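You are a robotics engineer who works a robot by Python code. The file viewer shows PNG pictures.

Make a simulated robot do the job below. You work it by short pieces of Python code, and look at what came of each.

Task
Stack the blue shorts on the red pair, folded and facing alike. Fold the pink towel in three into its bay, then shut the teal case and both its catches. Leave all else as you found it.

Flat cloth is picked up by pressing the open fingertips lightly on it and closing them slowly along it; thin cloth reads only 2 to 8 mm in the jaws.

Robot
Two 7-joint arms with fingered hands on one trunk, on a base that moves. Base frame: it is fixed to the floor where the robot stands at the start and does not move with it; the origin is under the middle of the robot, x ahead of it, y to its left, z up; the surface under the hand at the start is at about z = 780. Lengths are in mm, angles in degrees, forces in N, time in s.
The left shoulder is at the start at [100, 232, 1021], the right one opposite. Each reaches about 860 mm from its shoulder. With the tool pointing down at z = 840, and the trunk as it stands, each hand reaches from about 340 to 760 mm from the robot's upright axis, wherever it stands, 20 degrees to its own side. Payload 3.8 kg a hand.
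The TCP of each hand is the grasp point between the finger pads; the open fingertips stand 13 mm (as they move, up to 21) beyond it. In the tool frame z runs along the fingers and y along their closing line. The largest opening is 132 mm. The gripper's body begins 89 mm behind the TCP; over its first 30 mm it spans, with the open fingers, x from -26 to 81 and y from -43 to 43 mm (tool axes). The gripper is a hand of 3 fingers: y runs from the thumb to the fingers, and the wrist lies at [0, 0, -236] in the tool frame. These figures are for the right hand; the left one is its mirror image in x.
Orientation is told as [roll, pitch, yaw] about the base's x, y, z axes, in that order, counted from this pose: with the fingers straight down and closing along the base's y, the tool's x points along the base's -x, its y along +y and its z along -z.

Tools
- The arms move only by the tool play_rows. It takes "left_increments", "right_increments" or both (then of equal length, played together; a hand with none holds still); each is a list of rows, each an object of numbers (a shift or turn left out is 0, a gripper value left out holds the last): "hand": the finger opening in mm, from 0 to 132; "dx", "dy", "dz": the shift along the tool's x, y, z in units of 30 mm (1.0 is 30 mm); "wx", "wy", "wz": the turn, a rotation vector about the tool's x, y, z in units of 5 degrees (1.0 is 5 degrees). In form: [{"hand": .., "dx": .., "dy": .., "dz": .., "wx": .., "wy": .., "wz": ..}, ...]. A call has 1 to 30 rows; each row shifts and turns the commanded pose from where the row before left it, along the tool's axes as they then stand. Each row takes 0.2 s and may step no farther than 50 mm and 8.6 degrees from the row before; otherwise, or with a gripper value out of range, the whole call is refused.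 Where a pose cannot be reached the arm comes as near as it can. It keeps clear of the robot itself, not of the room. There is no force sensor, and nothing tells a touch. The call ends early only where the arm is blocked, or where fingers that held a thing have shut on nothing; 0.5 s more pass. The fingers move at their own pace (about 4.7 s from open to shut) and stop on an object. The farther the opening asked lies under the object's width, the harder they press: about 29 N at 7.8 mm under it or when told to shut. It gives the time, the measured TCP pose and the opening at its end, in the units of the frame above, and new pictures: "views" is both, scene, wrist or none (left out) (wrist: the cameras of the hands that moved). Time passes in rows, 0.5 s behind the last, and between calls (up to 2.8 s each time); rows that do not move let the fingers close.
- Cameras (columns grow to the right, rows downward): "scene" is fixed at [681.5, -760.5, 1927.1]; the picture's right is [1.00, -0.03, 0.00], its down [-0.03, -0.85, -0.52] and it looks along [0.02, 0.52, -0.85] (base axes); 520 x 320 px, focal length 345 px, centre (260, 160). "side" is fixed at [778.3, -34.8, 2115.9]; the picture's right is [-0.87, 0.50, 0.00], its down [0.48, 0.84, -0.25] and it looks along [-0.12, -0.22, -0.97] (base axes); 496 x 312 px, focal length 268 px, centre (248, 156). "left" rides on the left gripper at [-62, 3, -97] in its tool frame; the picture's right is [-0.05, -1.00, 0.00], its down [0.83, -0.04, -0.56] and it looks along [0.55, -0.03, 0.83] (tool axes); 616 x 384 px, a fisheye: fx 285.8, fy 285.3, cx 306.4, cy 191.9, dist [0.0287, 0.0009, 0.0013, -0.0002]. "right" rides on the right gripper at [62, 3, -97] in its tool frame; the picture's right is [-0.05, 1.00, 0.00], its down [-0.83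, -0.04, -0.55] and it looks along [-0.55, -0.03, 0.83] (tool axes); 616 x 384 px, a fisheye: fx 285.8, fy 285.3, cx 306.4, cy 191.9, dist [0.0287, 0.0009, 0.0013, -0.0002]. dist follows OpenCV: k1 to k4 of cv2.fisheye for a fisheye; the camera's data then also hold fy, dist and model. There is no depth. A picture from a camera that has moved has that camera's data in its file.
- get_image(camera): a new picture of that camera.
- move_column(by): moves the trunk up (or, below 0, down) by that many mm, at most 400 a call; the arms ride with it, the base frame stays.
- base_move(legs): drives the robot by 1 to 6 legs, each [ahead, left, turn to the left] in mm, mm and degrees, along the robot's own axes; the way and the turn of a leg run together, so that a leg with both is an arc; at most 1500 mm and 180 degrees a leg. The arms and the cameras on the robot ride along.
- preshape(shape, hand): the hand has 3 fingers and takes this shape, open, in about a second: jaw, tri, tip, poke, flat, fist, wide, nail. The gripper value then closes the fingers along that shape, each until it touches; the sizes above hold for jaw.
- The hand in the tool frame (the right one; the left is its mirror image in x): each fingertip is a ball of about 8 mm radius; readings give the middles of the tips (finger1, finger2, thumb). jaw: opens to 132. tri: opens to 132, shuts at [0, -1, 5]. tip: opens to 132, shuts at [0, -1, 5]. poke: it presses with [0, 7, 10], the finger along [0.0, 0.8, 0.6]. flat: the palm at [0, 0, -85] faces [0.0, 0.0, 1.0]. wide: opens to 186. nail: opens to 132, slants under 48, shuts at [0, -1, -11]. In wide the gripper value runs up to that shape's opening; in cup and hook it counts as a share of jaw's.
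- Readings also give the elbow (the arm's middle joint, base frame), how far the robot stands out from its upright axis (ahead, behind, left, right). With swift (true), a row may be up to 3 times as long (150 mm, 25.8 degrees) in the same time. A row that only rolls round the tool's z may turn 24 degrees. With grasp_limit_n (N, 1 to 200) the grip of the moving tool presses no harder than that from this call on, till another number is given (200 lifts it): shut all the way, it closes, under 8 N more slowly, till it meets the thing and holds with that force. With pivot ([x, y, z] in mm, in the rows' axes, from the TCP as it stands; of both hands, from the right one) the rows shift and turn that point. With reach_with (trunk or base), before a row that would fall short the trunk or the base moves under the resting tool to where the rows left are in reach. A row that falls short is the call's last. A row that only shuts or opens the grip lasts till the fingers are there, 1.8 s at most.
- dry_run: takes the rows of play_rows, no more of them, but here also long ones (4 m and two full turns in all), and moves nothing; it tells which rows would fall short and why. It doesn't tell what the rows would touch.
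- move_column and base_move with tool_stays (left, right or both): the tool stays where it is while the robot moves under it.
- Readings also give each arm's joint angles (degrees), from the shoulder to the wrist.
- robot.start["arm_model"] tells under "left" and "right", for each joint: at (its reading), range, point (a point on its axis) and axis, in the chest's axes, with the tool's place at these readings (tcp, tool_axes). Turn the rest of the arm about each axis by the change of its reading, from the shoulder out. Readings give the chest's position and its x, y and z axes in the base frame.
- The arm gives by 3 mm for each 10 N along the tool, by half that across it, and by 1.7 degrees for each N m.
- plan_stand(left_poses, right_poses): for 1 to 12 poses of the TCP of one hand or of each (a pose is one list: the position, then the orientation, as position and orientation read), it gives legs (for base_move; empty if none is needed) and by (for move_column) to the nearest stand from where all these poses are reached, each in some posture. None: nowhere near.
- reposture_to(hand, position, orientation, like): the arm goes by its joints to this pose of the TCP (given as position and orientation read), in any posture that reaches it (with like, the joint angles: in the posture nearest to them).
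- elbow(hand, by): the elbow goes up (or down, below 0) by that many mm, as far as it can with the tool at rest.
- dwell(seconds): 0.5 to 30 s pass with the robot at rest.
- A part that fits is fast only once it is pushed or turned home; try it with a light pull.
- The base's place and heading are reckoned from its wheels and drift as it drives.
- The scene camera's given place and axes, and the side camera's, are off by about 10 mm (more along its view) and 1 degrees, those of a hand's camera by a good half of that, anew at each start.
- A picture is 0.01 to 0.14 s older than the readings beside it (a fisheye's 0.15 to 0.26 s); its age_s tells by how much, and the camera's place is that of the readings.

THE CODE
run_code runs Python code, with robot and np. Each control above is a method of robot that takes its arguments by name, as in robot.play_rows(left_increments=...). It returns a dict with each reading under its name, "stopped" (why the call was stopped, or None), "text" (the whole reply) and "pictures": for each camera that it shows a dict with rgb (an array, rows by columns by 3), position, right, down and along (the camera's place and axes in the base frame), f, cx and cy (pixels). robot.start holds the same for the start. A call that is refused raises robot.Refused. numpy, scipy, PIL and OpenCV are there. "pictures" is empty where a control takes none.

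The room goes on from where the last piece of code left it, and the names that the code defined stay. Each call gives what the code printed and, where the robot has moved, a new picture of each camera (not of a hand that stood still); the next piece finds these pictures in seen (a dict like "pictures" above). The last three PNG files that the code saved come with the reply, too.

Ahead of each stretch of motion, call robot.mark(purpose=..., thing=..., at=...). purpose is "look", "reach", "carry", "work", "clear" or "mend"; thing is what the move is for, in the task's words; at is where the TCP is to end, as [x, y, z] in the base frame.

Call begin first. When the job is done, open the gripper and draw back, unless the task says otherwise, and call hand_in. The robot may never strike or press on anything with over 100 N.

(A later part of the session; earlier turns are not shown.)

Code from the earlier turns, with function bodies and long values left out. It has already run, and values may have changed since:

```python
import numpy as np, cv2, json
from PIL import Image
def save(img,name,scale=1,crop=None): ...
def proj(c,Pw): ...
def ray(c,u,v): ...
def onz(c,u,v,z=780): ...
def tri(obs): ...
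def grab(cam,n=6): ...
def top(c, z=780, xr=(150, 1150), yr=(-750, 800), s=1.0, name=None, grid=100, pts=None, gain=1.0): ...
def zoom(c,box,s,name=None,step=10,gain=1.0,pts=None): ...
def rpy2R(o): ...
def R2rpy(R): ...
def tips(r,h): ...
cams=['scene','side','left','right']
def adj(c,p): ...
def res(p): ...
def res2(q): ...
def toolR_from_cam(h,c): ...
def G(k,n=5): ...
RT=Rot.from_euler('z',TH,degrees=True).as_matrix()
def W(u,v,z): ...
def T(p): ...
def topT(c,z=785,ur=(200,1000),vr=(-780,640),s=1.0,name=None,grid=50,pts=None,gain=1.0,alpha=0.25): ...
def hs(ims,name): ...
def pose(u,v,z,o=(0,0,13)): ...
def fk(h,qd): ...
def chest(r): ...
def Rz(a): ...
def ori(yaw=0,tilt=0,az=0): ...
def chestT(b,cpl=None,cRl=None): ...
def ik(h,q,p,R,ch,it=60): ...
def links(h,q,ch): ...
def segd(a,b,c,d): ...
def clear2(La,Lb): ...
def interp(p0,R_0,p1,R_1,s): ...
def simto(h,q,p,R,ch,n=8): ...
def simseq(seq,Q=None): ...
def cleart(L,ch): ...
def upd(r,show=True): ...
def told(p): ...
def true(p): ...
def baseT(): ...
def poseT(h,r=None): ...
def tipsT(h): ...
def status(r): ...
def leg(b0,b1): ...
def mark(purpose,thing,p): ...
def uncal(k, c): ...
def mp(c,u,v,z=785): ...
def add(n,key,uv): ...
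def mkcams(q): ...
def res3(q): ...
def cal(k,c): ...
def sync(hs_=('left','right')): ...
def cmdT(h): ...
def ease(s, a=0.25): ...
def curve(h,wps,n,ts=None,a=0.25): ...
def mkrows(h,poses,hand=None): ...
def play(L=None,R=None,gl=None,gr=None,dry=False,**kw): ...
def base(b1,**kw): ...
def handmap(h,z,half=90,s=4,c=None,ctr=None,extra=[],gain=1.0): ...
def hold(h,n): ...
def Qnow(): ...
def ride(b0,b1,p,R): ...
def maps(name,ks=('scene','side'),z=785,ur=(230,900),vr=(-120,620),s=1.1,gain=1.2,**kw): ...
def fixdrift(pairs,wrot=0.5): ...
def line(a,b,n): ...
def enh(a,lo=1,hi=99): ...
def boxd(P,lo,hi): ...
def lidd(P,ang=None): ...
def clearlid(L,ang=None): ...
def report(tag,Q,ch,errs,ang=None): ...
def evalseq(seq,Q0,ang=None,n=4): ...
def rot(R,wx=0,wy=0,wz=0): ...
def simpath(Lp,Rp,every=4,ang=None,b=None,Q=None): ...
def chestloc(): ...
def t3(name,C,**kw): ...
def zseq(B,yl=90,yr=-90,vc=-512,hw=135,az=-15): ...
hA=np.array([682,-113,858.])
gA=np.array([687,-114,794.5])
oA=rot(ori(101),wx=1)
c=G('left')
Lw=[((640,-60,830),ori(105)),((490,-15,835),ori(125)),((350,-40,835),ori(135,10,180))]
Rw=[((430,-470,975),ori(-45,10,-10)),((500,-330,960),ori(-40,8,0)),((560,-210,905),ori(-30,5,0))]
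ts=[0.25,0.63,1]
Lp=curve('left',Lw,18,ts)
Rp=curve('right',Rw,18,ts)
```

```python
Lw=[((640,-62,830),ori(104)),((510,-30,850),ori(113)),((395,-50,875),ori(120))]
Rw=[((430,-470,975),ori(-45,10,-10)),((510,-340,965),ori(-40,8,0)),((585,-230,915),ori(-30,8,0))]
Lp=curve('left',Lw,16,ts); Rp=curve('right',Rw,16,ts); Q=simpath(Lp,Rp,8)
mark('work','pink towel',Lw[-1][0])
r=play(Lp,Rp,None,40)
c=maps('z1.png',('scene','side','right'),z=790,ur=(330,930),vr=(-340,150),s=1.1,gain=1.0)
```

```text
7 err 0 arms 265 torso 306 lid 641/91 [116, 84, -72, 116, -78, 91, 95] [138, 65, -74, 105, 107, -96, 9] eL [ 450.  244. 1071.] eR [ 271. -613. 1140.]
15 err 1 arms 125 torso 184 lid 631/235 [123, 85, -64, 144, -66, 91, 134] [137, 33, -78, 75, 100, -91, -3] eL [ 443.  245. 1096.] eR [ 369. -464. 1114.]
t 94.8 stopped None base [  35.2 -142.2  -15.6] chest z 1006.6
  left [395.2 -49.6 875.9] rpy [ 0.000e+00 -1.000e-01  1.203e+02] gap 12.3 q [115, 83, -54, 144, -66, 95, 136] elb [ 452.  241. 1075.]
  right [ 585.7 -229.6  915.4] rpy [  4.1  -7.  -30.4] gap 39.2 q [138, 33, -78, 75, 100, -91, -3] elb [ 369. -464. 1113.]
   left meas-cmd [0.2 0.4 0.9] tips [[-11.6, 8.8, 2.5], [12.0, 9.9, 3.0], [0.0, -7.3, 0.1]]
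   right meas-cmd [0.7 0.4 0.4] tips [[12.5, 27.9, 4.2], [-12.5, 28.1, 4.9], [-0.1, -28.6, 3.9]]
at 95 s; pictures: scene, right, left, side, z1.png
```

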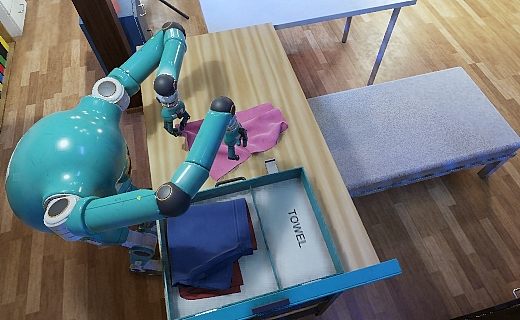

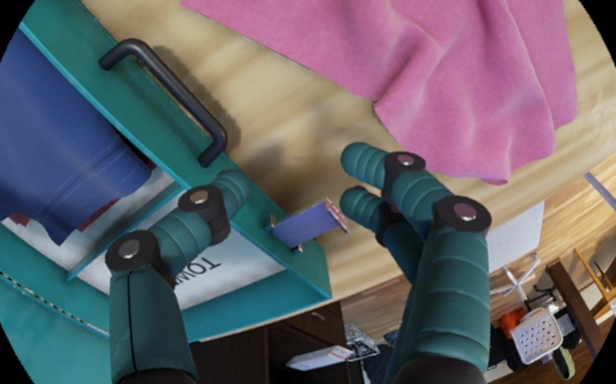

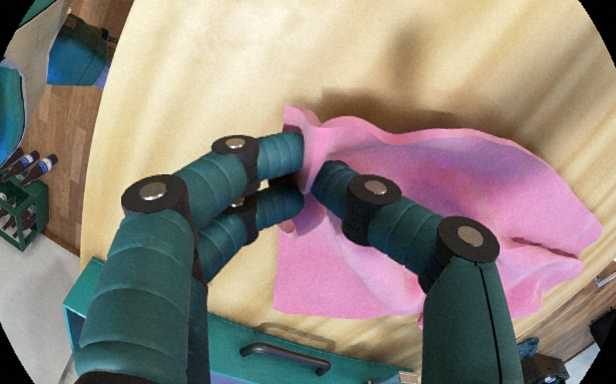

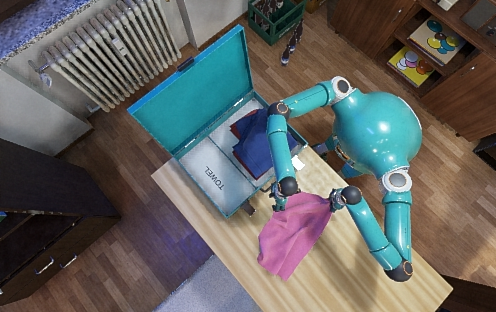

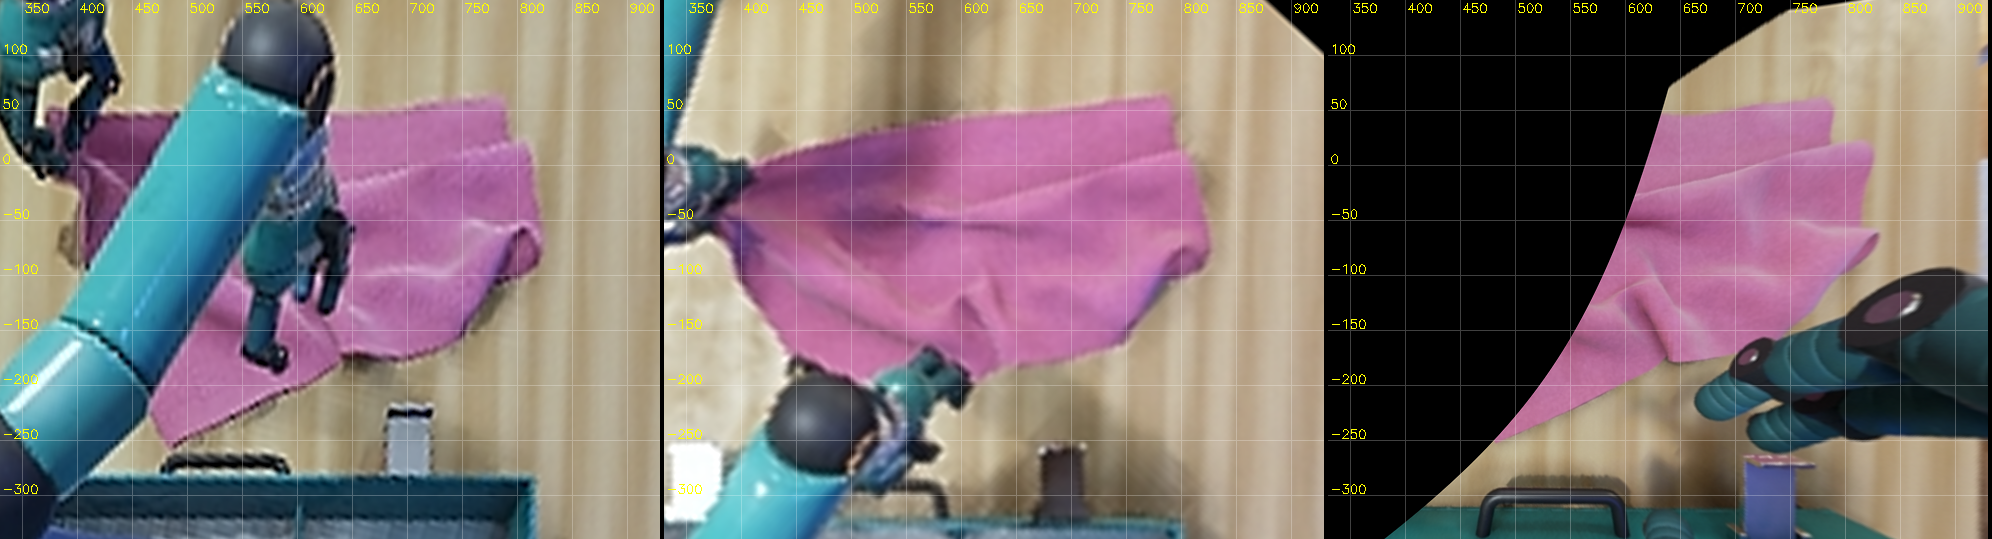

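```python
cl=G('left',8)
oB=ori(-65); hB=np.array([494,-226,845.])
mark('reach','pink towel',hB)
Rp=curve('right',[((520,-226,885),ori(-55,3,0)),(hB,oB)],8); Q=simpath(None,Rp,8)
r=play(None,Rp)
c=G('right',8); hs([handmap('right',786,half=100,s=4,c=c),handmap('right',786,half=100,s=4,c=cl)],'z1.png')
```

```text
7 err 0 arms 75 torso 183 lid 631/199 [115, 83, -54, 144, -66, 95, 136] [133, 38, -82, 95, 104, -87, 45] eL [ 452.  241. 1075.] eR [ 366. -496. 1092.]
t 96.9 stopped None base [  35.2 -142.2  -15.6] chest z 1007.6
  left [395.5 -49.6 875.8] rpy [ 0.000e+00 -1.000e-01  1.203e+02] gap 12.3 q [115, 83, -54, 144, -66, 95, 136] elb [ 451.  241. 1076.]
  right [ 494.8 -225.3  845.4] rpy [  0.4   0.2 -65. ] gap 39.2 q [133, 38, -82, 95, 104, -86, 45] elb [ 365. -497. 1094.]
   right meas-cmd [0.8 0.7 0.4] tips [[12.5, 27.9, 4.2], [-12.5, 28.1, 4.9], [-0.1, -28.6, 3.9]]
at 97 s; pictures: scene, right, side, z1.png
```

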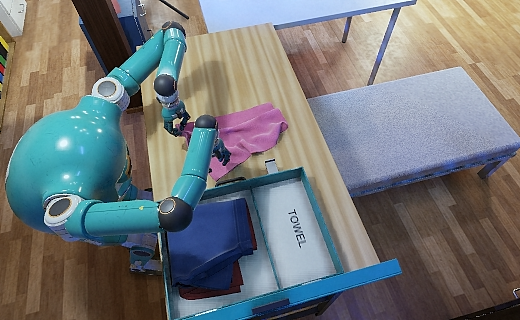

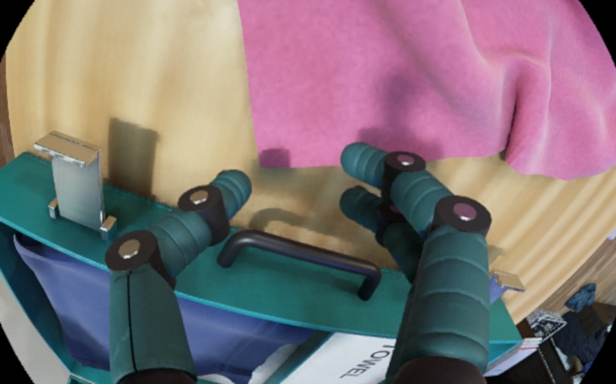

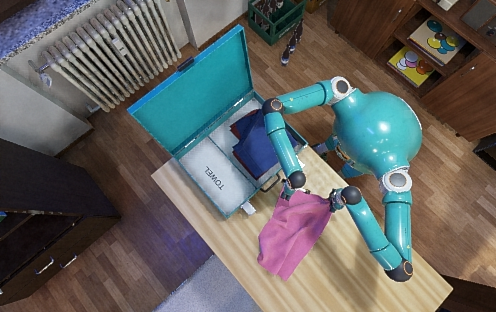

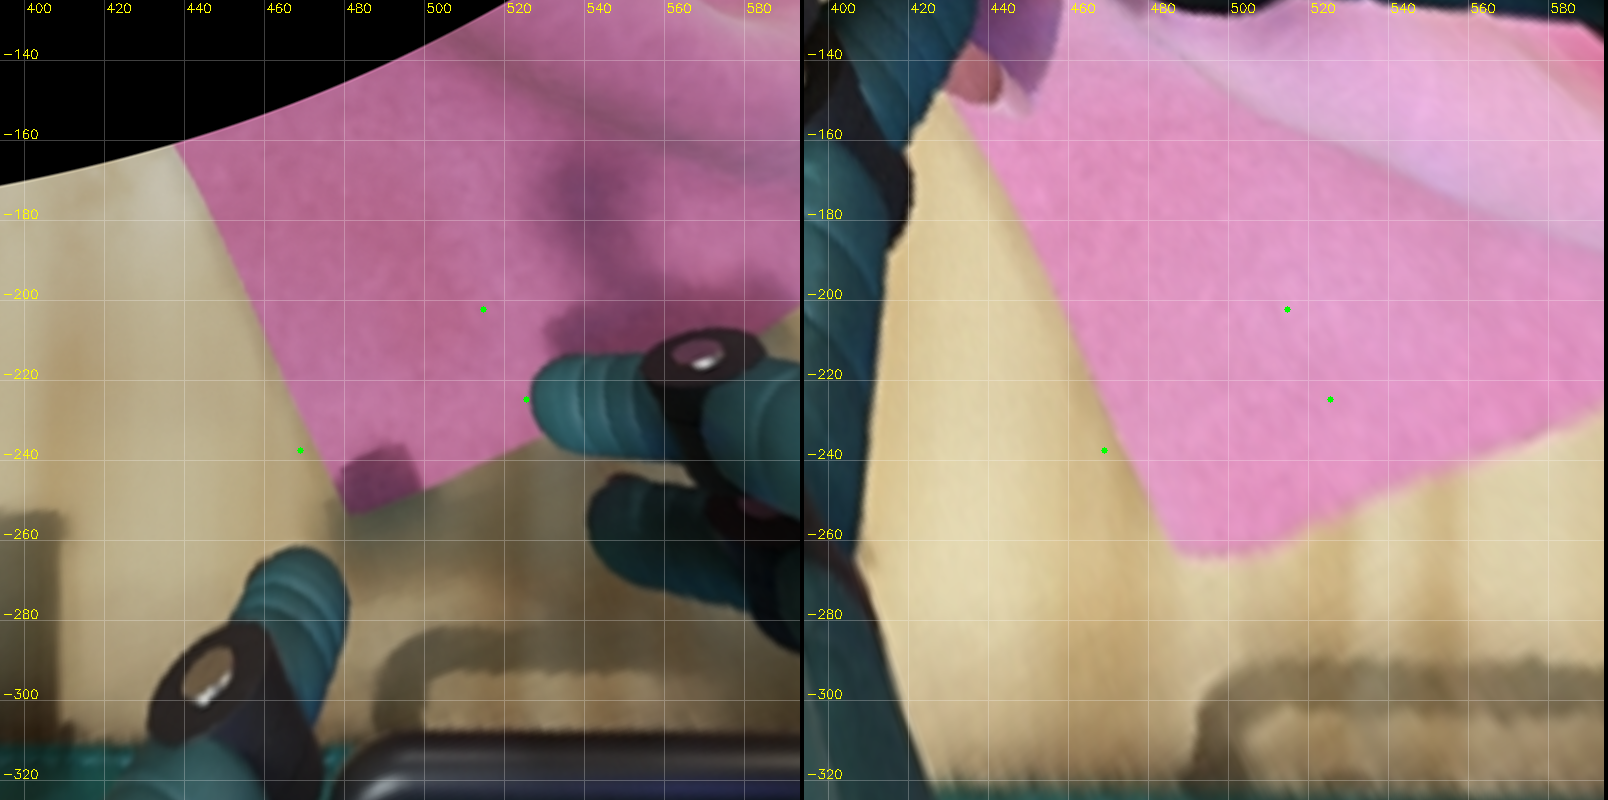

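```python
gB=np.array([493,-222.5,793.5]); oB=rot(ori(-65),wx=-3.5)
mark('reach','pink towel',gB)
r=play(None,curve('right',[((493,-222.5,815),oB),(gB,oB)],6))
if poseT('right')[0][2]-gB[2]>1.2:
    mark('work','pink towel',gB)
    r=play(None,hold('right',6),None,[33,26,20,14,7,0])
c=G('right'); zoom(c,(180,40,460,300),4,'z1.png',step=0)
```

```text
t 98.6 stopped None base [  35.2 -142.2  -15.6] chest z 1007.6
  left [395.3 -49.5 875.8] rpy [ 0.000e+00 -1.000e-01  1.202e+02] gap 12.3 q [115, 83, -54, 144, -66, 95, 136] elb [ 451.  241. 1076.]
  right [ 493.7 -221.9  794.9] rpy [  3.6  -0.2 -64.9] gap 39.4 q [129, 38, -84, 100, 96, -80, 49] elb [ 369. -502. 1067.]
   right meas-cmd [0.7 0.6 1.4] tips [[12.5, 27.9, 4.2], [-12.5, 28.1, 4.9], [-0.1, -28.6, 3.9]]
t 100.5 stopped None base [  35.2 -142.2  -15.6] chest z 1007.6
  left [395.4 -49.6 875.8] rpy [ 0.000e+00 -1.000e-01  1.202e+02] gap 12.3 q [115, 83, -54, 144, -66, 95, 136] elb [ 451.  241. 1076.]
  right [ 493.9 -221.9  794.5] rpy [  3.7  -0.2 -65. ] gap 9.2 q [129, 38, -85, 100, 96, -80, 49] elb [ 369. -502. 1067.]
   right meas-cmd [0.9 0.6 1. ] tips [[11.4, 8.3, 2.9], [-11.6, 9.9, 3.9], [-0.1, -6.8, 0.1]]
at 100 s; pictures: scene, right, side, z1.png
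```

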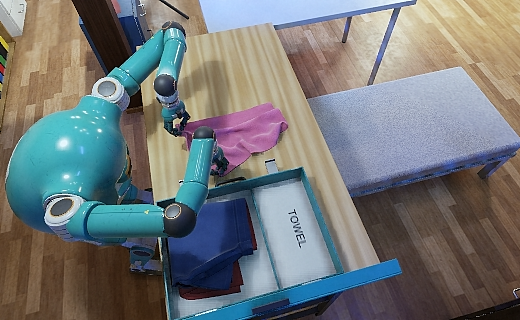

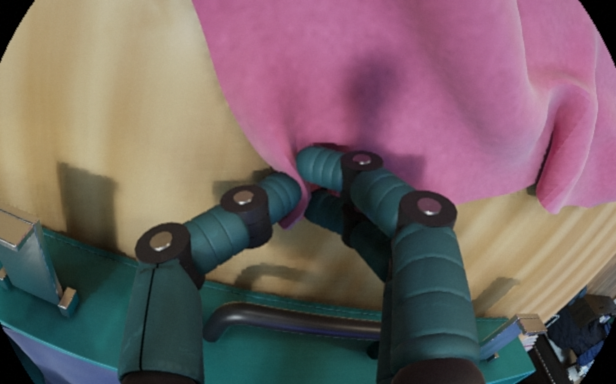

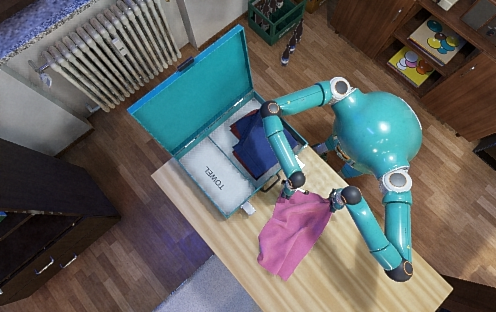

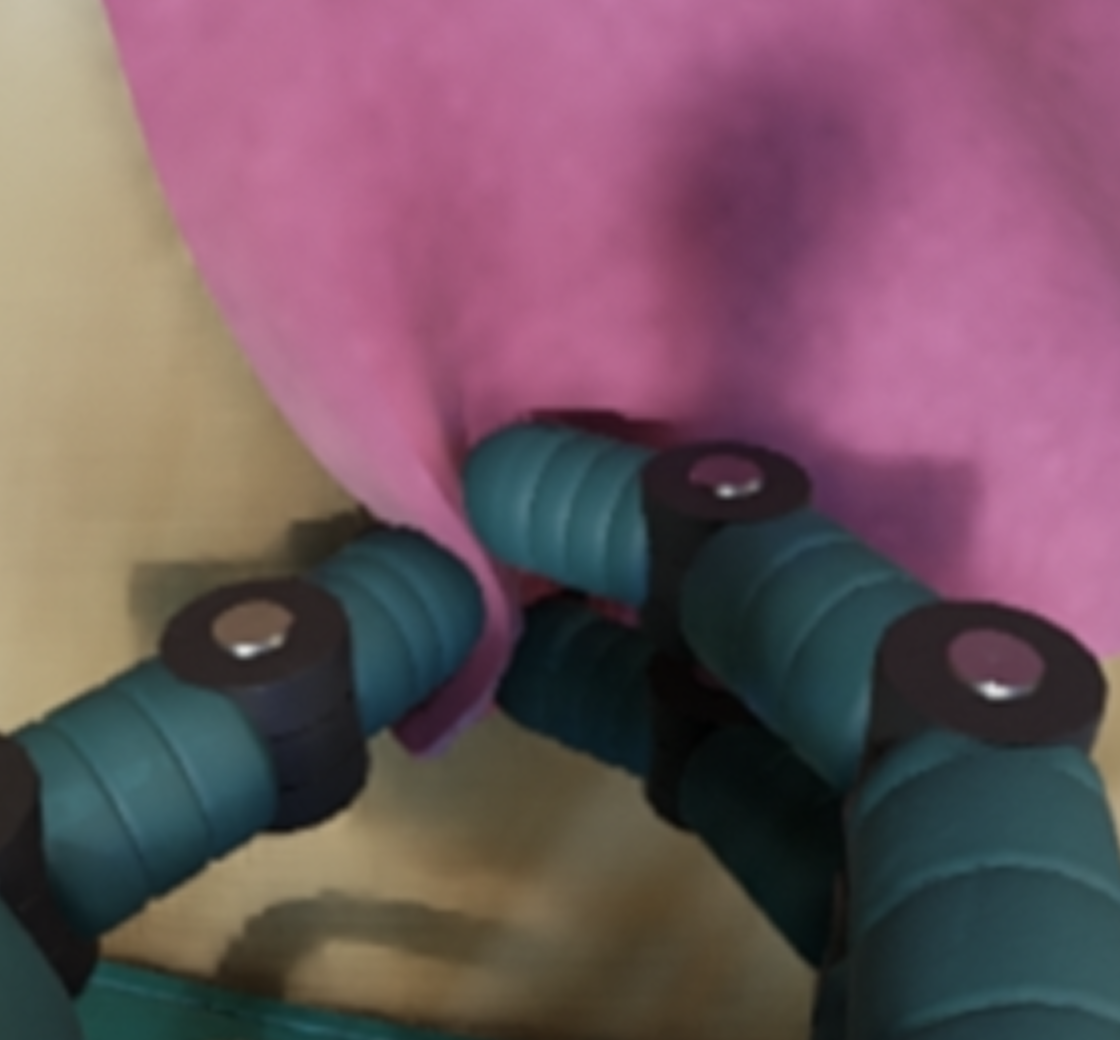

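```python
Lw=[((450,0,980),ori(105,22,-25)),((530,15,1150),ori(92,55,-20)),((580,0,1300),ori(90,80,-20))]
Rw=[((490,-222,960),ori(-78,18,0)),((535,-220,1150),ori(-88,50,0)),((580,-238,1300),ori(-90,76,0))]
ts=[0.3,0.68,1]
Lp=curve('left',Lw,22,ts); Rp=curve('right',Rw,22,ts); Q=simpath(Lp,Rp,2)
print(np.round([np.linalg.norm(a[0]-b[0]) for a,b in zip(Lp,Rp)]))
play(Lp,Rp,dry=True)
```

```text
1 err 1 arms 83 torso 188 lid 638/187 [110, 82, -47, 144, -67, 98, 135] [130, 39, -84, 101, 96, -80, 51] eL [ 452.  245. 1065.] eR [ 366. -505. 1075.]
3 err 1 arms 91 torso 204 lid 655/187 [97, 79, -25, 144, -66, 109, 133] [133, 41, -82, 104, 97, -82, 55] eL [ 455.  247. 1028.] eR [ 359. -509. 1098.]
5 err 0 arms 103 torso 228 lid 680/191 [94, 85, -14, 143, -66, 109, 121] [139, 43, -79, 106, 98, -85, 62] eL [ 430.  276. 1043.] eR [ 346. -511. 1134.]
7 err 0 arms 113 torso 258 lid 701/199 [91, 90, -4, 140, -67, 109, 108] [146, 45, -77, 106, 99, -88, 68] eL [ 407.  296. 1056.] eR [ 329. -509. 1170.]
9 err 0 arms 121 torso 290 lid 717/201 [95, 92, -1, 137, -73, 110, 99] [152, 47, -75, 107, 96, -88, 71] eL [ 400.  300. 1069.] eR [ 310. -512. 1199.]
11 err 0 arms 129 torso 317 lid 731/207 [99, 92, 1, 133, -80, 111, 89] [156, 48, -74, 105, 90, -88, 73] eL [ 399.  298. 1077.] eR [ 295. -509. 1220.]
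13 err 0 arms 133 torso 326 lid 737/216 [103, 91, 1, 129, -89, 110, 79] [160, 48, -73, 102, 84, -88, 75] eL [ 405.  292. 1081.] eR [ 283. -503. 1236.]
15 err 0 arms 137 torso 336 lid 736/218 [110, 89, -2, 125, -98, 108, 73] [163, 48, -73, 100, 77, -87, 73] eL [ 415.  279. 1090.] eR [ 273. -502. 1247.]
17 err 0 arms 141 torso 345 lid 736/217 [116, 85, -6, 121, -106, 106, 68] [164, 49, -73, 97, 70, -84, 72] eL [ 427.  264. 1099.] eR [ 267. -504. 1252.]
19 err 0 arms 142 torso 349 lid 736/217 [119, 83, -8, 119, -112, 103, 65] [165, 49, -73, 96, 66, -82, 71] eL [ 433.  253. 1105.] eR [ 264. -505. 1254.]
21 err 0 arms 142 torso 351 lid 736/217 [120, 83, -9, 118, -113, 102, 64] [165, 49, -73, 95, 64, -81, 71] eL [ 436.  250. 1107.] eR [ 263. -505. 1254.]
[214. 214. 215. 216. 219. 222. 225. 227. 228. 230. 232. 234. 235. 235.
 235. 236. 237. 238. 238. 238. 238. 238.]
DRY max step 33 mm 5.7 deg: every row is in reach
left fingertips at the last pose, as now bent (base frame): [[564.0, 138.0, 1288.0], [562.0, 115.0, 1295.0], [564.0, 133.0, 1308.0]]
right fingertips at the last pose, as now bent (base frame): [[618.0, -89.0, 1307.0], [625.0, -112.0, 1309.0], [615.0, -102.0, 1295.0]]
at 100 s; pictures: scene, side
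```

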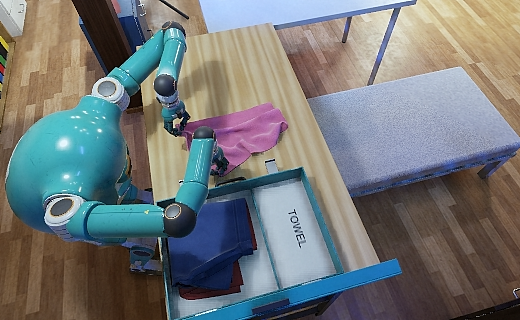

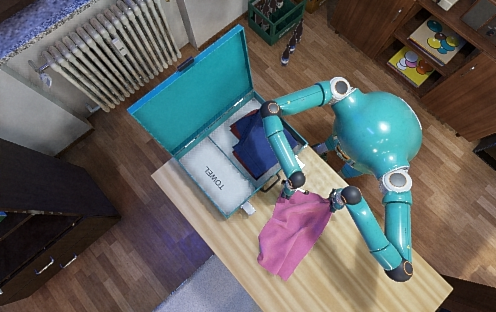

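```python
Lw=[((505,0,975),ori(105,18,-25)),((610,22,1150),ori(92,52,-15)),((655,20,1310),ori(90,78,-15))]
Rw=[((530,-222,955),ori(-78,18,0)),((610,-214,1150),ori(-88,52,5)),((655,-218,1310),ori(-90,78,5))]
Lp=curve('left',Lw,22,ts); Rp=curve('right',Rw,22,ts); Q=simpath(Lp,Rp,4)
print(np.round([np.linalg.norm(a[0]-b[0]) for a,b in zip(Lp,Rp)]))
mark('carry','pink towel',Rw[-1][0])
r=play(Lp,Rp)
C12={k:G(k,6) for k in cams}
hs([zoom(C12['scene'],(190,0,340,190),5,step=10,gain=1.1),zoom(C12['side'],(220,170,360,290),6,step=10,gain=1.1)],'z1.png')
```

```text
3 err 0 arms 87 torso 222 lid 655/190 [115, 90, -51, 141, -67, 96, 123] [133, 40, -82, 102, 97, -82, 54] eL [ 425.  270. 1087.] eR [ 361. -506. 1095.]
7 err 0 arms 110 torso 312 lid 700/208 [117, 100, -46, 131, -71, 96, 93] [144, 42, -78, 98, 97, -87, 61] eL [ 376.  308. 1104.] eR [ 340. -498. 1160.]
11 err 0 arms 129 torso 340 lid 735/215 [123, 101, -41, 122, -86, 96, 76] [152, 44, -75, 94, 86, -82, 65] eL [ 372.  307. 1114.] eR [ 315. -498. 1201.]
15 err 0 arms 138 torso 350 lid 736/229 [128, 97, -38, 114, -100, 92, 64] [158, 44, -75, 87, 73, -76, 67] eL [ 384.  295. 1123.] eR [ 299. -488. 1226.]
19 err 0 arms 143 torso 350 lid 736/239 [133, 92, -37, 108, -111, 87, 58] [161, 43, -74, 81, 63, -69, 67] eL [ 399.  277. 1132.] eR [ 293. -479. 1238.]
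21 err 0 arms 143 torso 350 lid 736/241 [133, 92, -37, 107, -113, 86, 57] [161, 43, -74, 80, 62, -68, 67] eL [ 401.  274. 1134.] eR [ 292. -478. 1239.]
[214. 213. 212. 212. 214. 218. 222. 225. 228. 231. 233. 235. 236. 236.
 236. 236. 237. 237. 238. 238. 238. 238.]
t 105.5 stopped None base [  35.2 -142.2  -15.6] chest z 1008.3
  left [ 654.4   20.1 1310.8] rpy [-77.6  14.8  78.2] gap 10.8 q [132, 91, -35, 107, -113, 87, 57] elb [ 403.  273. 1133.]
  right [ 654.4 -217.9 1310.7] rpy [ 78.1   4.8 -86. ] gap 6.6 q [155, 41, -64, 80, 55, -74, 64] elb [ 312. -476. 1216.]
   left meas-cmd [-0.6  0.1  0.8] tips [[-12.4, 7.2, 2.9], [11.3, 9.6, 3.2], [0.0, -8.8, 1.5]]
   right meas-cmd [-0.6  0.1  0.7] tips [[12.5, 7.7, 3.6], [-11.8, 9.9, 5.6], [-0.3, -5.4, -0.7]]
at 108 s; pictures: scene, right, left, side, z1.png
```

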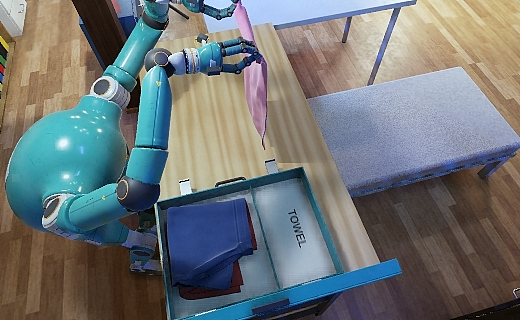

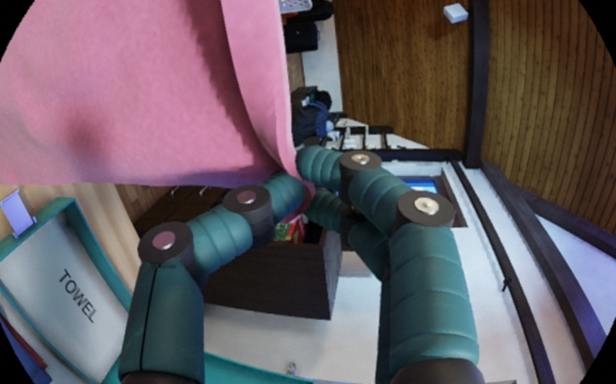

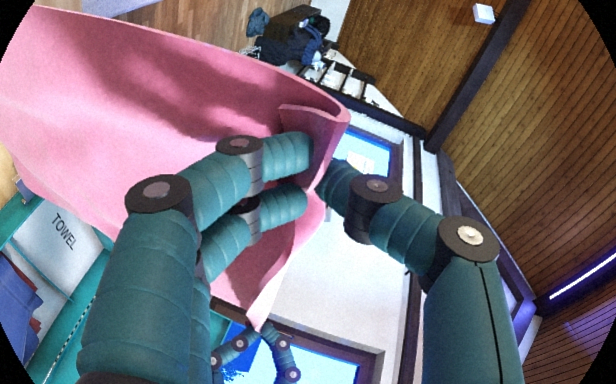

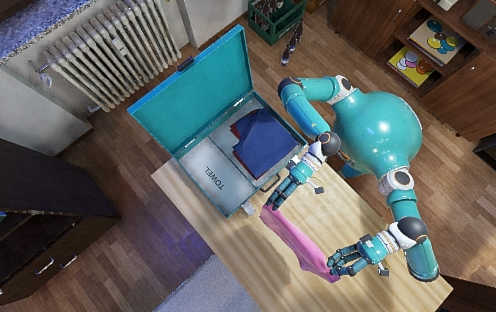

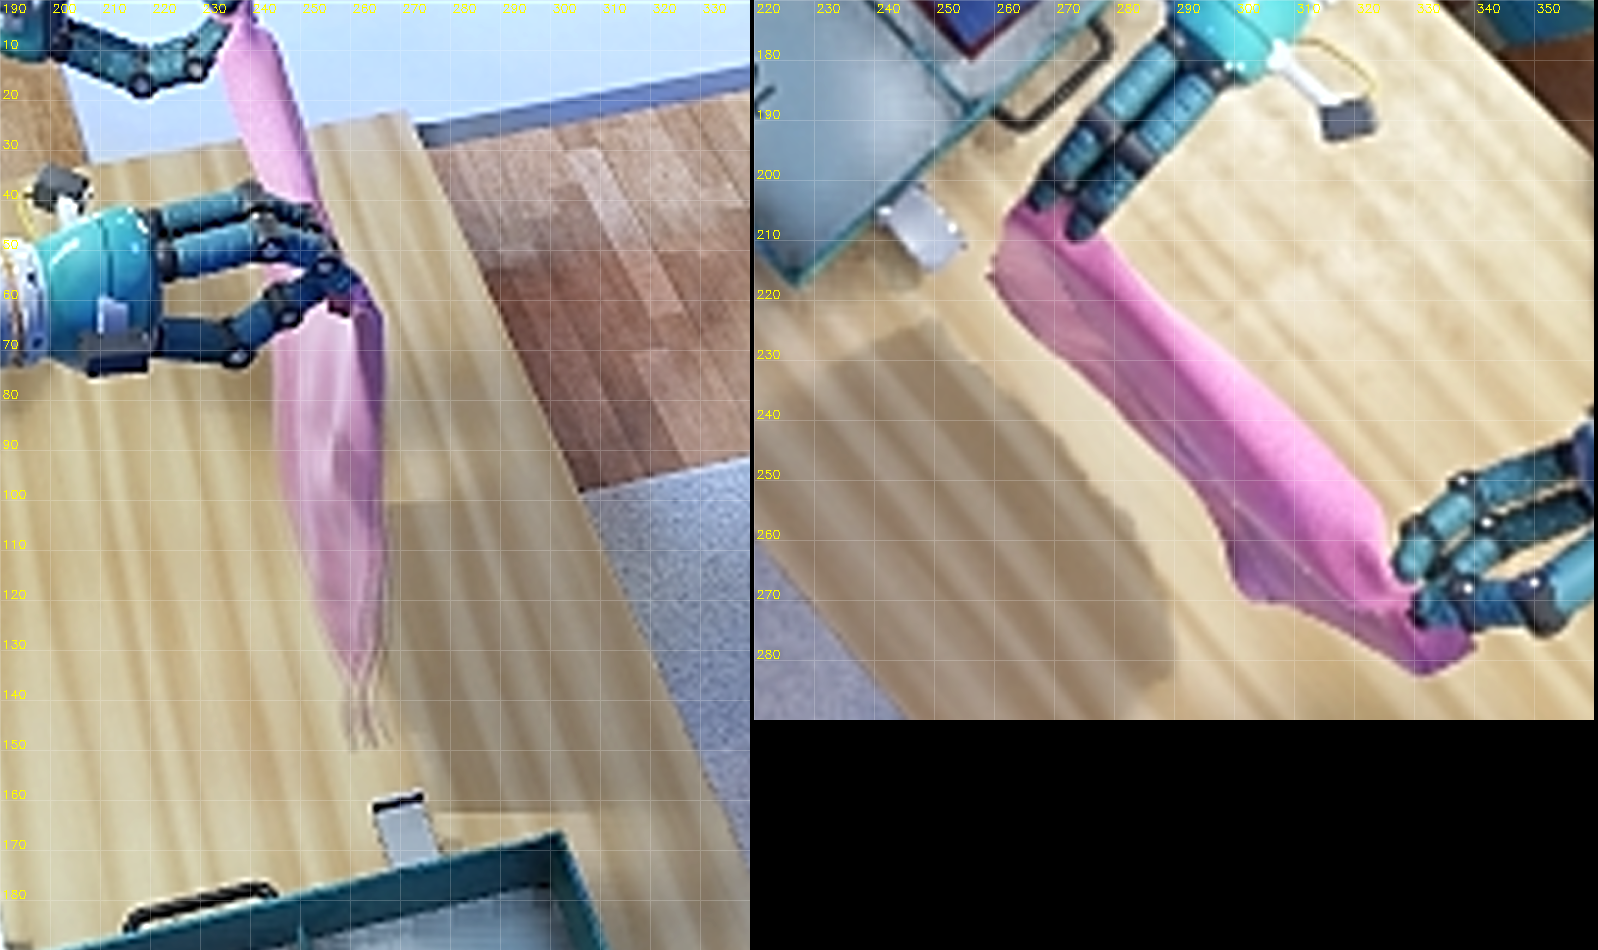

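```python
for i in range(12): rr=robot.get_image(camera='scene')
C12={k:G(k,2) for k in cams}
hs([zoom(C12['scene'],(230,40,290,165),8,step=10,gain=1.1),zoom(C12['side'],(250,195,350,290),10,step=10,gain=1.1)],'z1.png')
def onv(c,u,v,vv):
    d=T(ray(c,u,v)); p=T(c['position']); return p+d*(vv-p[1])/d[1]
def onu(c,u,v,uu):
    d=T(ray(c,u,v)); p=T(c['position']); return p+d*(uu-p[0])/d[0]
def front(c,u,vr,zr,s=1.5):
    vs=np.arange(vr[1],vr[0],-1/s); zs=np.arange(zr[1],zr[0],-1/s); V,Z=np.meshgrid(vs,zs)
    uv=proj(c,np.stack([np.full_like(V,u),V,Z],-1)@RT.T).astype(np.float32); im=cv2.remap(c['rgb'],uv[...,0],uv[...,1],cv2.INTER_CUBIC)
    for v in np.arange(np.ceil(vr[0]/50)*50,vr[1],50): x=int((vr[1]-v)*s); cv2.line(im,(x,0),(x,im.shape[0]),(255,255,255),1); cv2.putText(im,str(int(v)),(x+2,12),0,0.4,(255,255,0),1)
    for z in np.arange(np.ceil(zr[0]/50)*50,zr[1],50): y=int((zr[1]-z)*s); cv2.line(im,(0,y),(im.shape[1],y),(255,255,255),1); cv2.putText(im,str(int(z)),(2,y-2),0,0.4,(255,255,0),1)
    return im
hs([front(C12[k],670,(-320,120),(780,1380),1.3) for k in('left','right')],'z2.png')
```

```text
at 108 s; pictures: z1.png, z2.png
```

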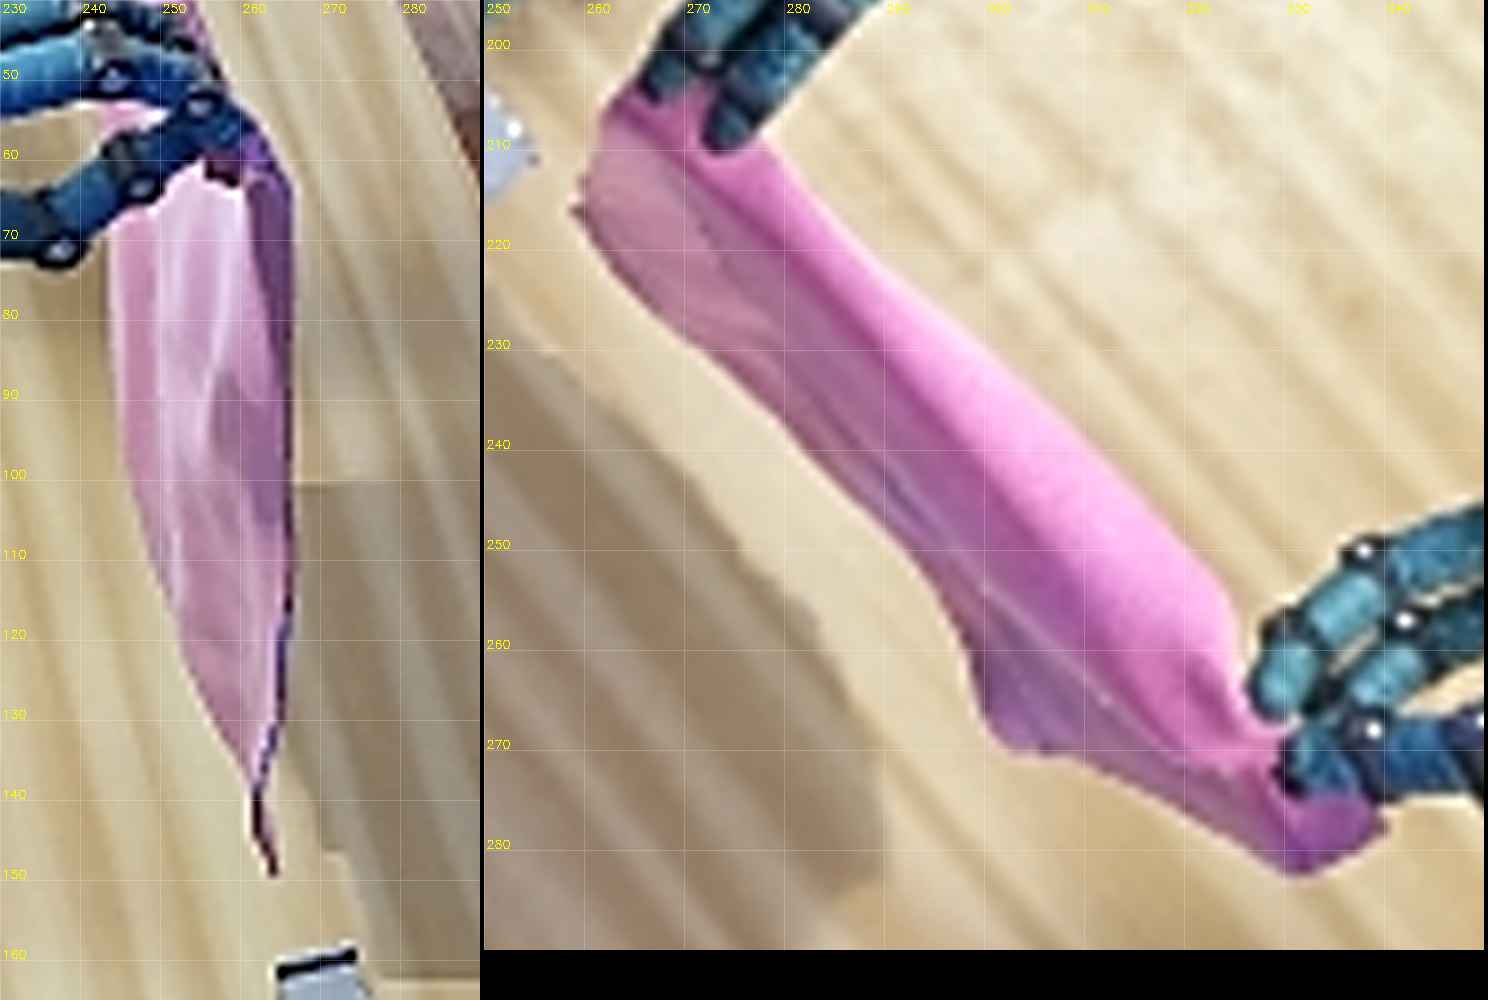

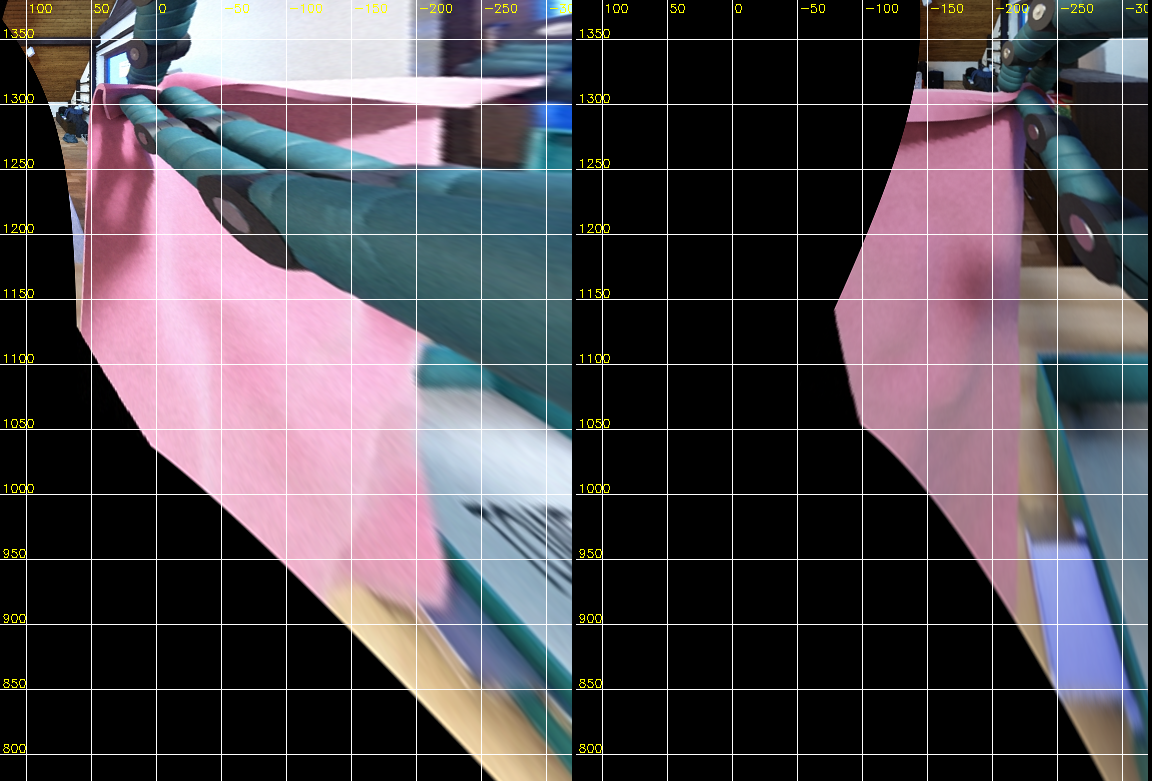

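```python
lp=tuple(proj(C12['left'],W(670,-224,912))); print(lp)
t3('D',C12,scene=(264.3,149.7),side=(258.5,216),left=lp)
t3('D2',C12,scene=(264.3,149.7),side=(258.5,216))
for z in (880,900,920): print(T(onz(C12['side'],301.5,269,z)).round(0))
print('A',T(onz(C12['side'],340,278,1300)).round(0), T(onz(C12['side'],332,283,1300)).round(0))
for k in('left','right'):
    ims=[G(k,1)['rgb'] for i in range(2)]
    hs([cv2.resize(i,None,fx=1.5,fy=1.5) for i in ims],k+'_2.png')
print([G('scene',1)['age_s'] for i in range(3)])
```

```text
(np.float64(25.333794868153177), np.float64(186.48095985964753))
D [ 679. -233.  893.] [[0.1, -1.0], [-0.0, -2.2], [0.4, -4.7]]
D2 [ 683. -226.  874.] [[0.5, 0.0], [0.4, -0.2]]
[702.  58. 880.]
[703.  54. 900.]
[704.  50. 920.]
A [ 657.   55. 1300.] [ 683.   49. 1300.]
[0.05, 0.05, 0.05]
at 108 s; pictures: left_2.png, right_2.png
```

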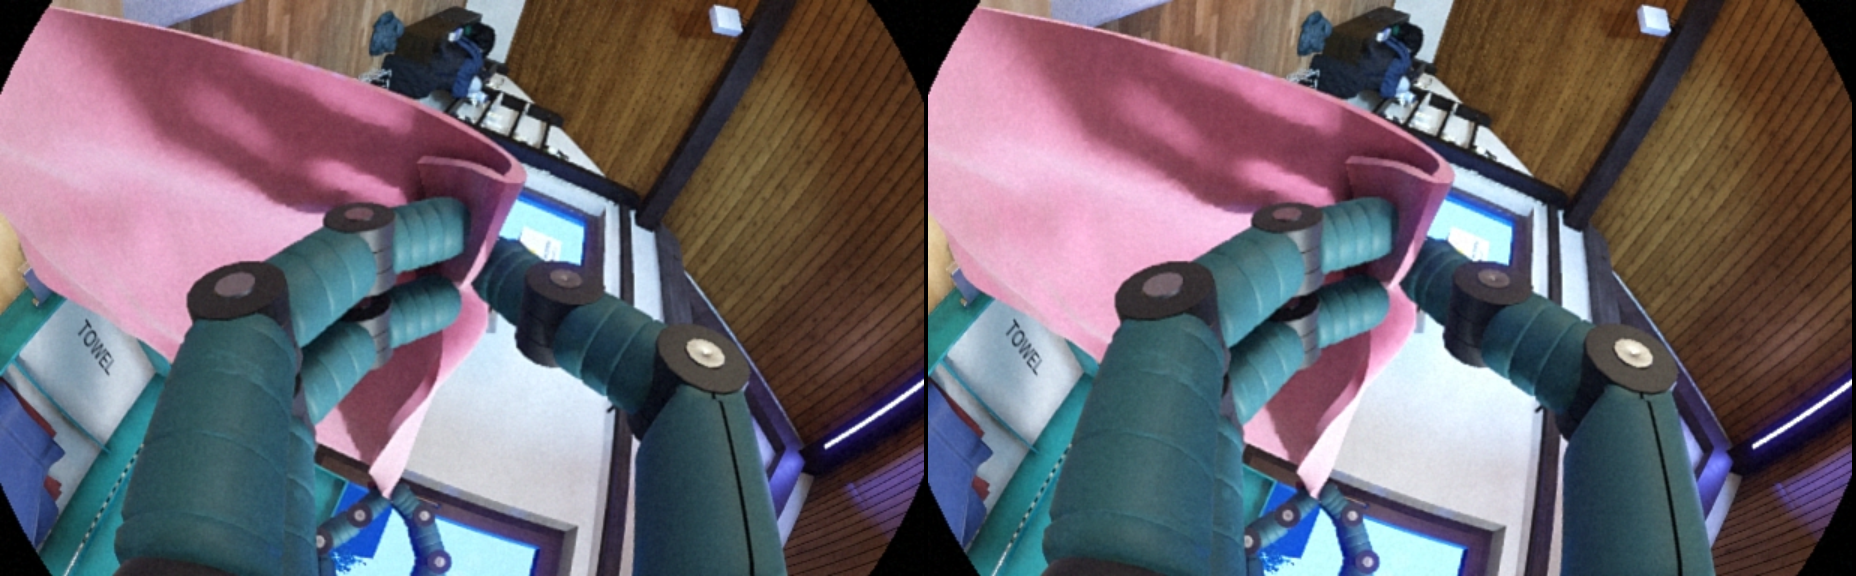

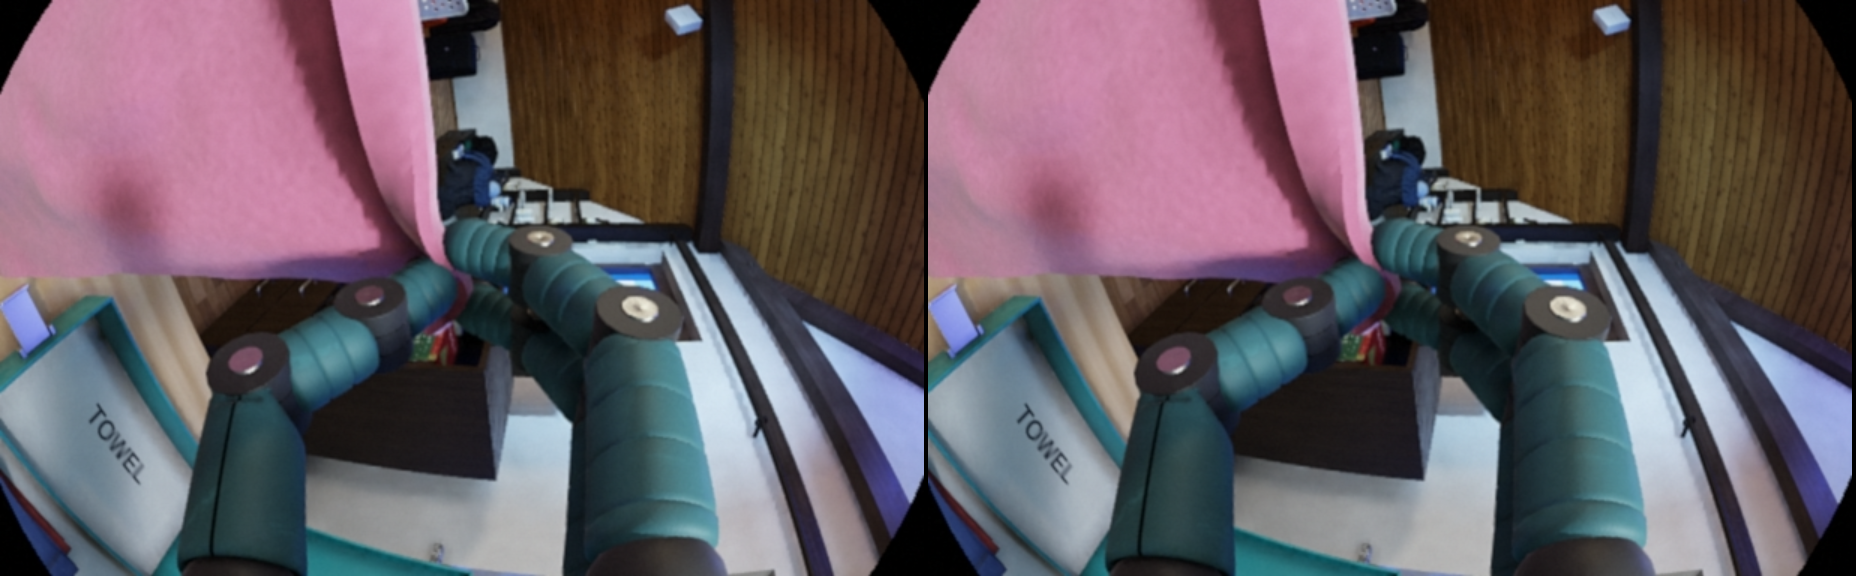

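```python
vL,vR=-391,-631
def ZL(u,z,t,v=None): return ((u,vL if v is None else v,z),ori(90,t,-25))
def ZR(u,z,t,v=None): return ((u,vR if v is None else v,z),ori(-90,t,-15))
Lw=[((680,-190,1325),ori(90,78,-20)),ZL(728,1305,76),ZL(734,1240,72)]
Rw=[((680,-430,1335),ori(-90,78,-5)),ZR(730,1315,76),ZR(738,1250,72)]
ts=[0.42,0.84,1]
Lp=curve('left',Lw,22,ts,a=0.35); Rp=curve('right',Rw,22,ts,a=0.35); Q=simpath(Lp,Rp,4)
for (u,z,t) in [(730,1205,68),(607,1082,48),(757,940,48),(652,822,18)]:
    pl=fk('left',Q['left']); ch=chestT(baseT(),*chestloc())
    a=[(ch[0]+ch[1]@fk(h,Q[h])[0],ch[1]@fk(h,Q[h])[1]) for h in('left','right')]
    Q=simpath(line(a[0],ZL(u,z,t),6),line(a[1],ZR(u,z+8,t),6),3,Q=Q)
```

```text
3 err 0 arms 142 torso 353 lid 735/219 [135, 85, -37, 105, -117, 89, 60] [154, 44, -64, 80, 57, -74, 59] eL [ 425.  245. 1141.] eR [ 305. -496. 1215.]
7 err 0 arms 138 torso 368 lid 630/170 [141, 68, -43, 98, -126, 91, 66] [153, 54, -64, 78, 60, -71, 47] eL [ 463.  159. 1163.] eR [ 284. -545. 1208.]
11 err 0 arms 132 torso 355 lid 479/128 [146, 46, -50, 77, -135, 85, 70] [149, 62, -65, 67, 63, -65, 26] eL [ 472.   34. 1180.] eR [ 265. -584. 1191.]
15 err 0 arms 122 torso 316 lid 367/133 [149, 28, -53, 49, -138, 71, 68] [147, 60, -66, 47, 66, -58, 7] eL [ 444.  -68. 1183.] eR [ 276. -578. 1184.]
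19 err 0 arms 122 torso 320 lid 358/110 [144, 30, -54, 57, -138, 74, 72] [142, 63, -67, 55, 65, -58, 12] eL [ 464.  -55. 1156.] eR [ 274. -597. 1162.]
21 err 0 arms 122 torso 320 lid 356/106 [143, 30, -54, 59, -139, 74, 73] [141, 63, -67, 56, 65, -58, 13] eL [ 467.  -52. 1152.] eR [ 273. -601. 1158.]
2 err 0 arms 123 torso 320 lid 354/98 [141, 31, -54, 61, -138, 76, 73] [140, 65, -68, 59, 66, -59, 14] eL [ 471.  -51. 1145.] eR [ 269. -608. 1152.]
5 err 0 arms 123 torso 320 lid 351/91 [140, 31, -54, 62, -137, 77, 74] [139, 66, -68, 62, 66, -60, 15] eL [ 474.  -49. 1139.] eR [ 266. -615. 1147.]
2 err 0 arms 125 torso 320 lid 341/61 [137, 31, -53, 75, -132, 90, 81] [136, 76, -68, 79, 72, -69, 20] eL [ 482.  -45. 1123.] eR [ 223. -653. 1134.]
5 err 0 arms 123 torso 313 lid 331/60 [134, 29, -53, 83, -126, 100, 89] [132, 85, -68, 91, 79, -75, 23] eL [ 485.  -53. 1104.] eR [ 182. -677. 1122.]
2 err 0 arms 123 torso 310 lid 319/45 [126, 31, -56, 77, -131, 88, 84] [126, 75, -72, 81, 73, -65, 23] eL [ 499.  -39. 1060.] eR [ 234. -659. 1098.]
5 err 0 arms 123 torso 299 lid 308/71 [121, 29, -59, 64, -134, 74, 76] [121, 62, -74, 62, 71, -56, 19] eL [ 501.  -44. 1024.] eR [ 293. -621. 1064.]
2 err 0 arms 119 torso 287 lid 298/60 [119, 25, -58, 62, -126, 83, 75] [119, 64, -75, 65, 80, -66, 15] eL [ 495.  -61. 1011.] eR [ 285. -631. 1057.]
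5 err 0 arms 115 torso 270 lid 294/54 [117, 20, -57, 57, -118, 90, 74] [116, 64, -76, 63, 88, -75, 11] eL [484. -84. 993.] eR [ 283. -634. 1043.]
at 108 s; pictures: none, as the robot has not moved
```

```python
mark('carry','pink towel',Rw[-1][0])
r=play(Lp,Rp)
for i in range(8): rr=robot.get_image(camera='scene')
C13={k:G(k,4) for k in cams}
hs([zoom(C13['scene'],(240,130,370,320),5,step=10,gain=1.1),zoom(C13['side'],(160,90,290,230),6,step=10,gain=1.1)],'z1.png')
```

```text
t 113.2 stopped None base [  35.2 -142.2  -15.6] chest z 1007.2
  left [ 733.4 -392.7 1240.7] rpy [-70.6  23.8  72.9] gap 10.6 q [143, 30, -54, 59, -139, 74, 73] elb [ 468.  -53. 1150.]
  right [ 738.2 -631.  1249.8] rpy [  71.8  -14.2 -100.3] gap 6.4 q [142, 64, -68, 57, 65, -57, 13] elb [ 273. -602. 1156.]
   left meas-cmd [-0.6 -1.7  0.7] tips [[-12.4, 7.2, 2.9], [11.3, 9.6, 3.2], [-0.5, -9.6, 1.3]]
   right meas-cmd [ 0.2 -0.  -0.2] tips [[12.5, 7.7, 3.6], [-11.8, 9.9, 5.6], [-0.4, -3.9, -0.2]]
at 114 s; pictures: scene, right, left, side, z1.png
```

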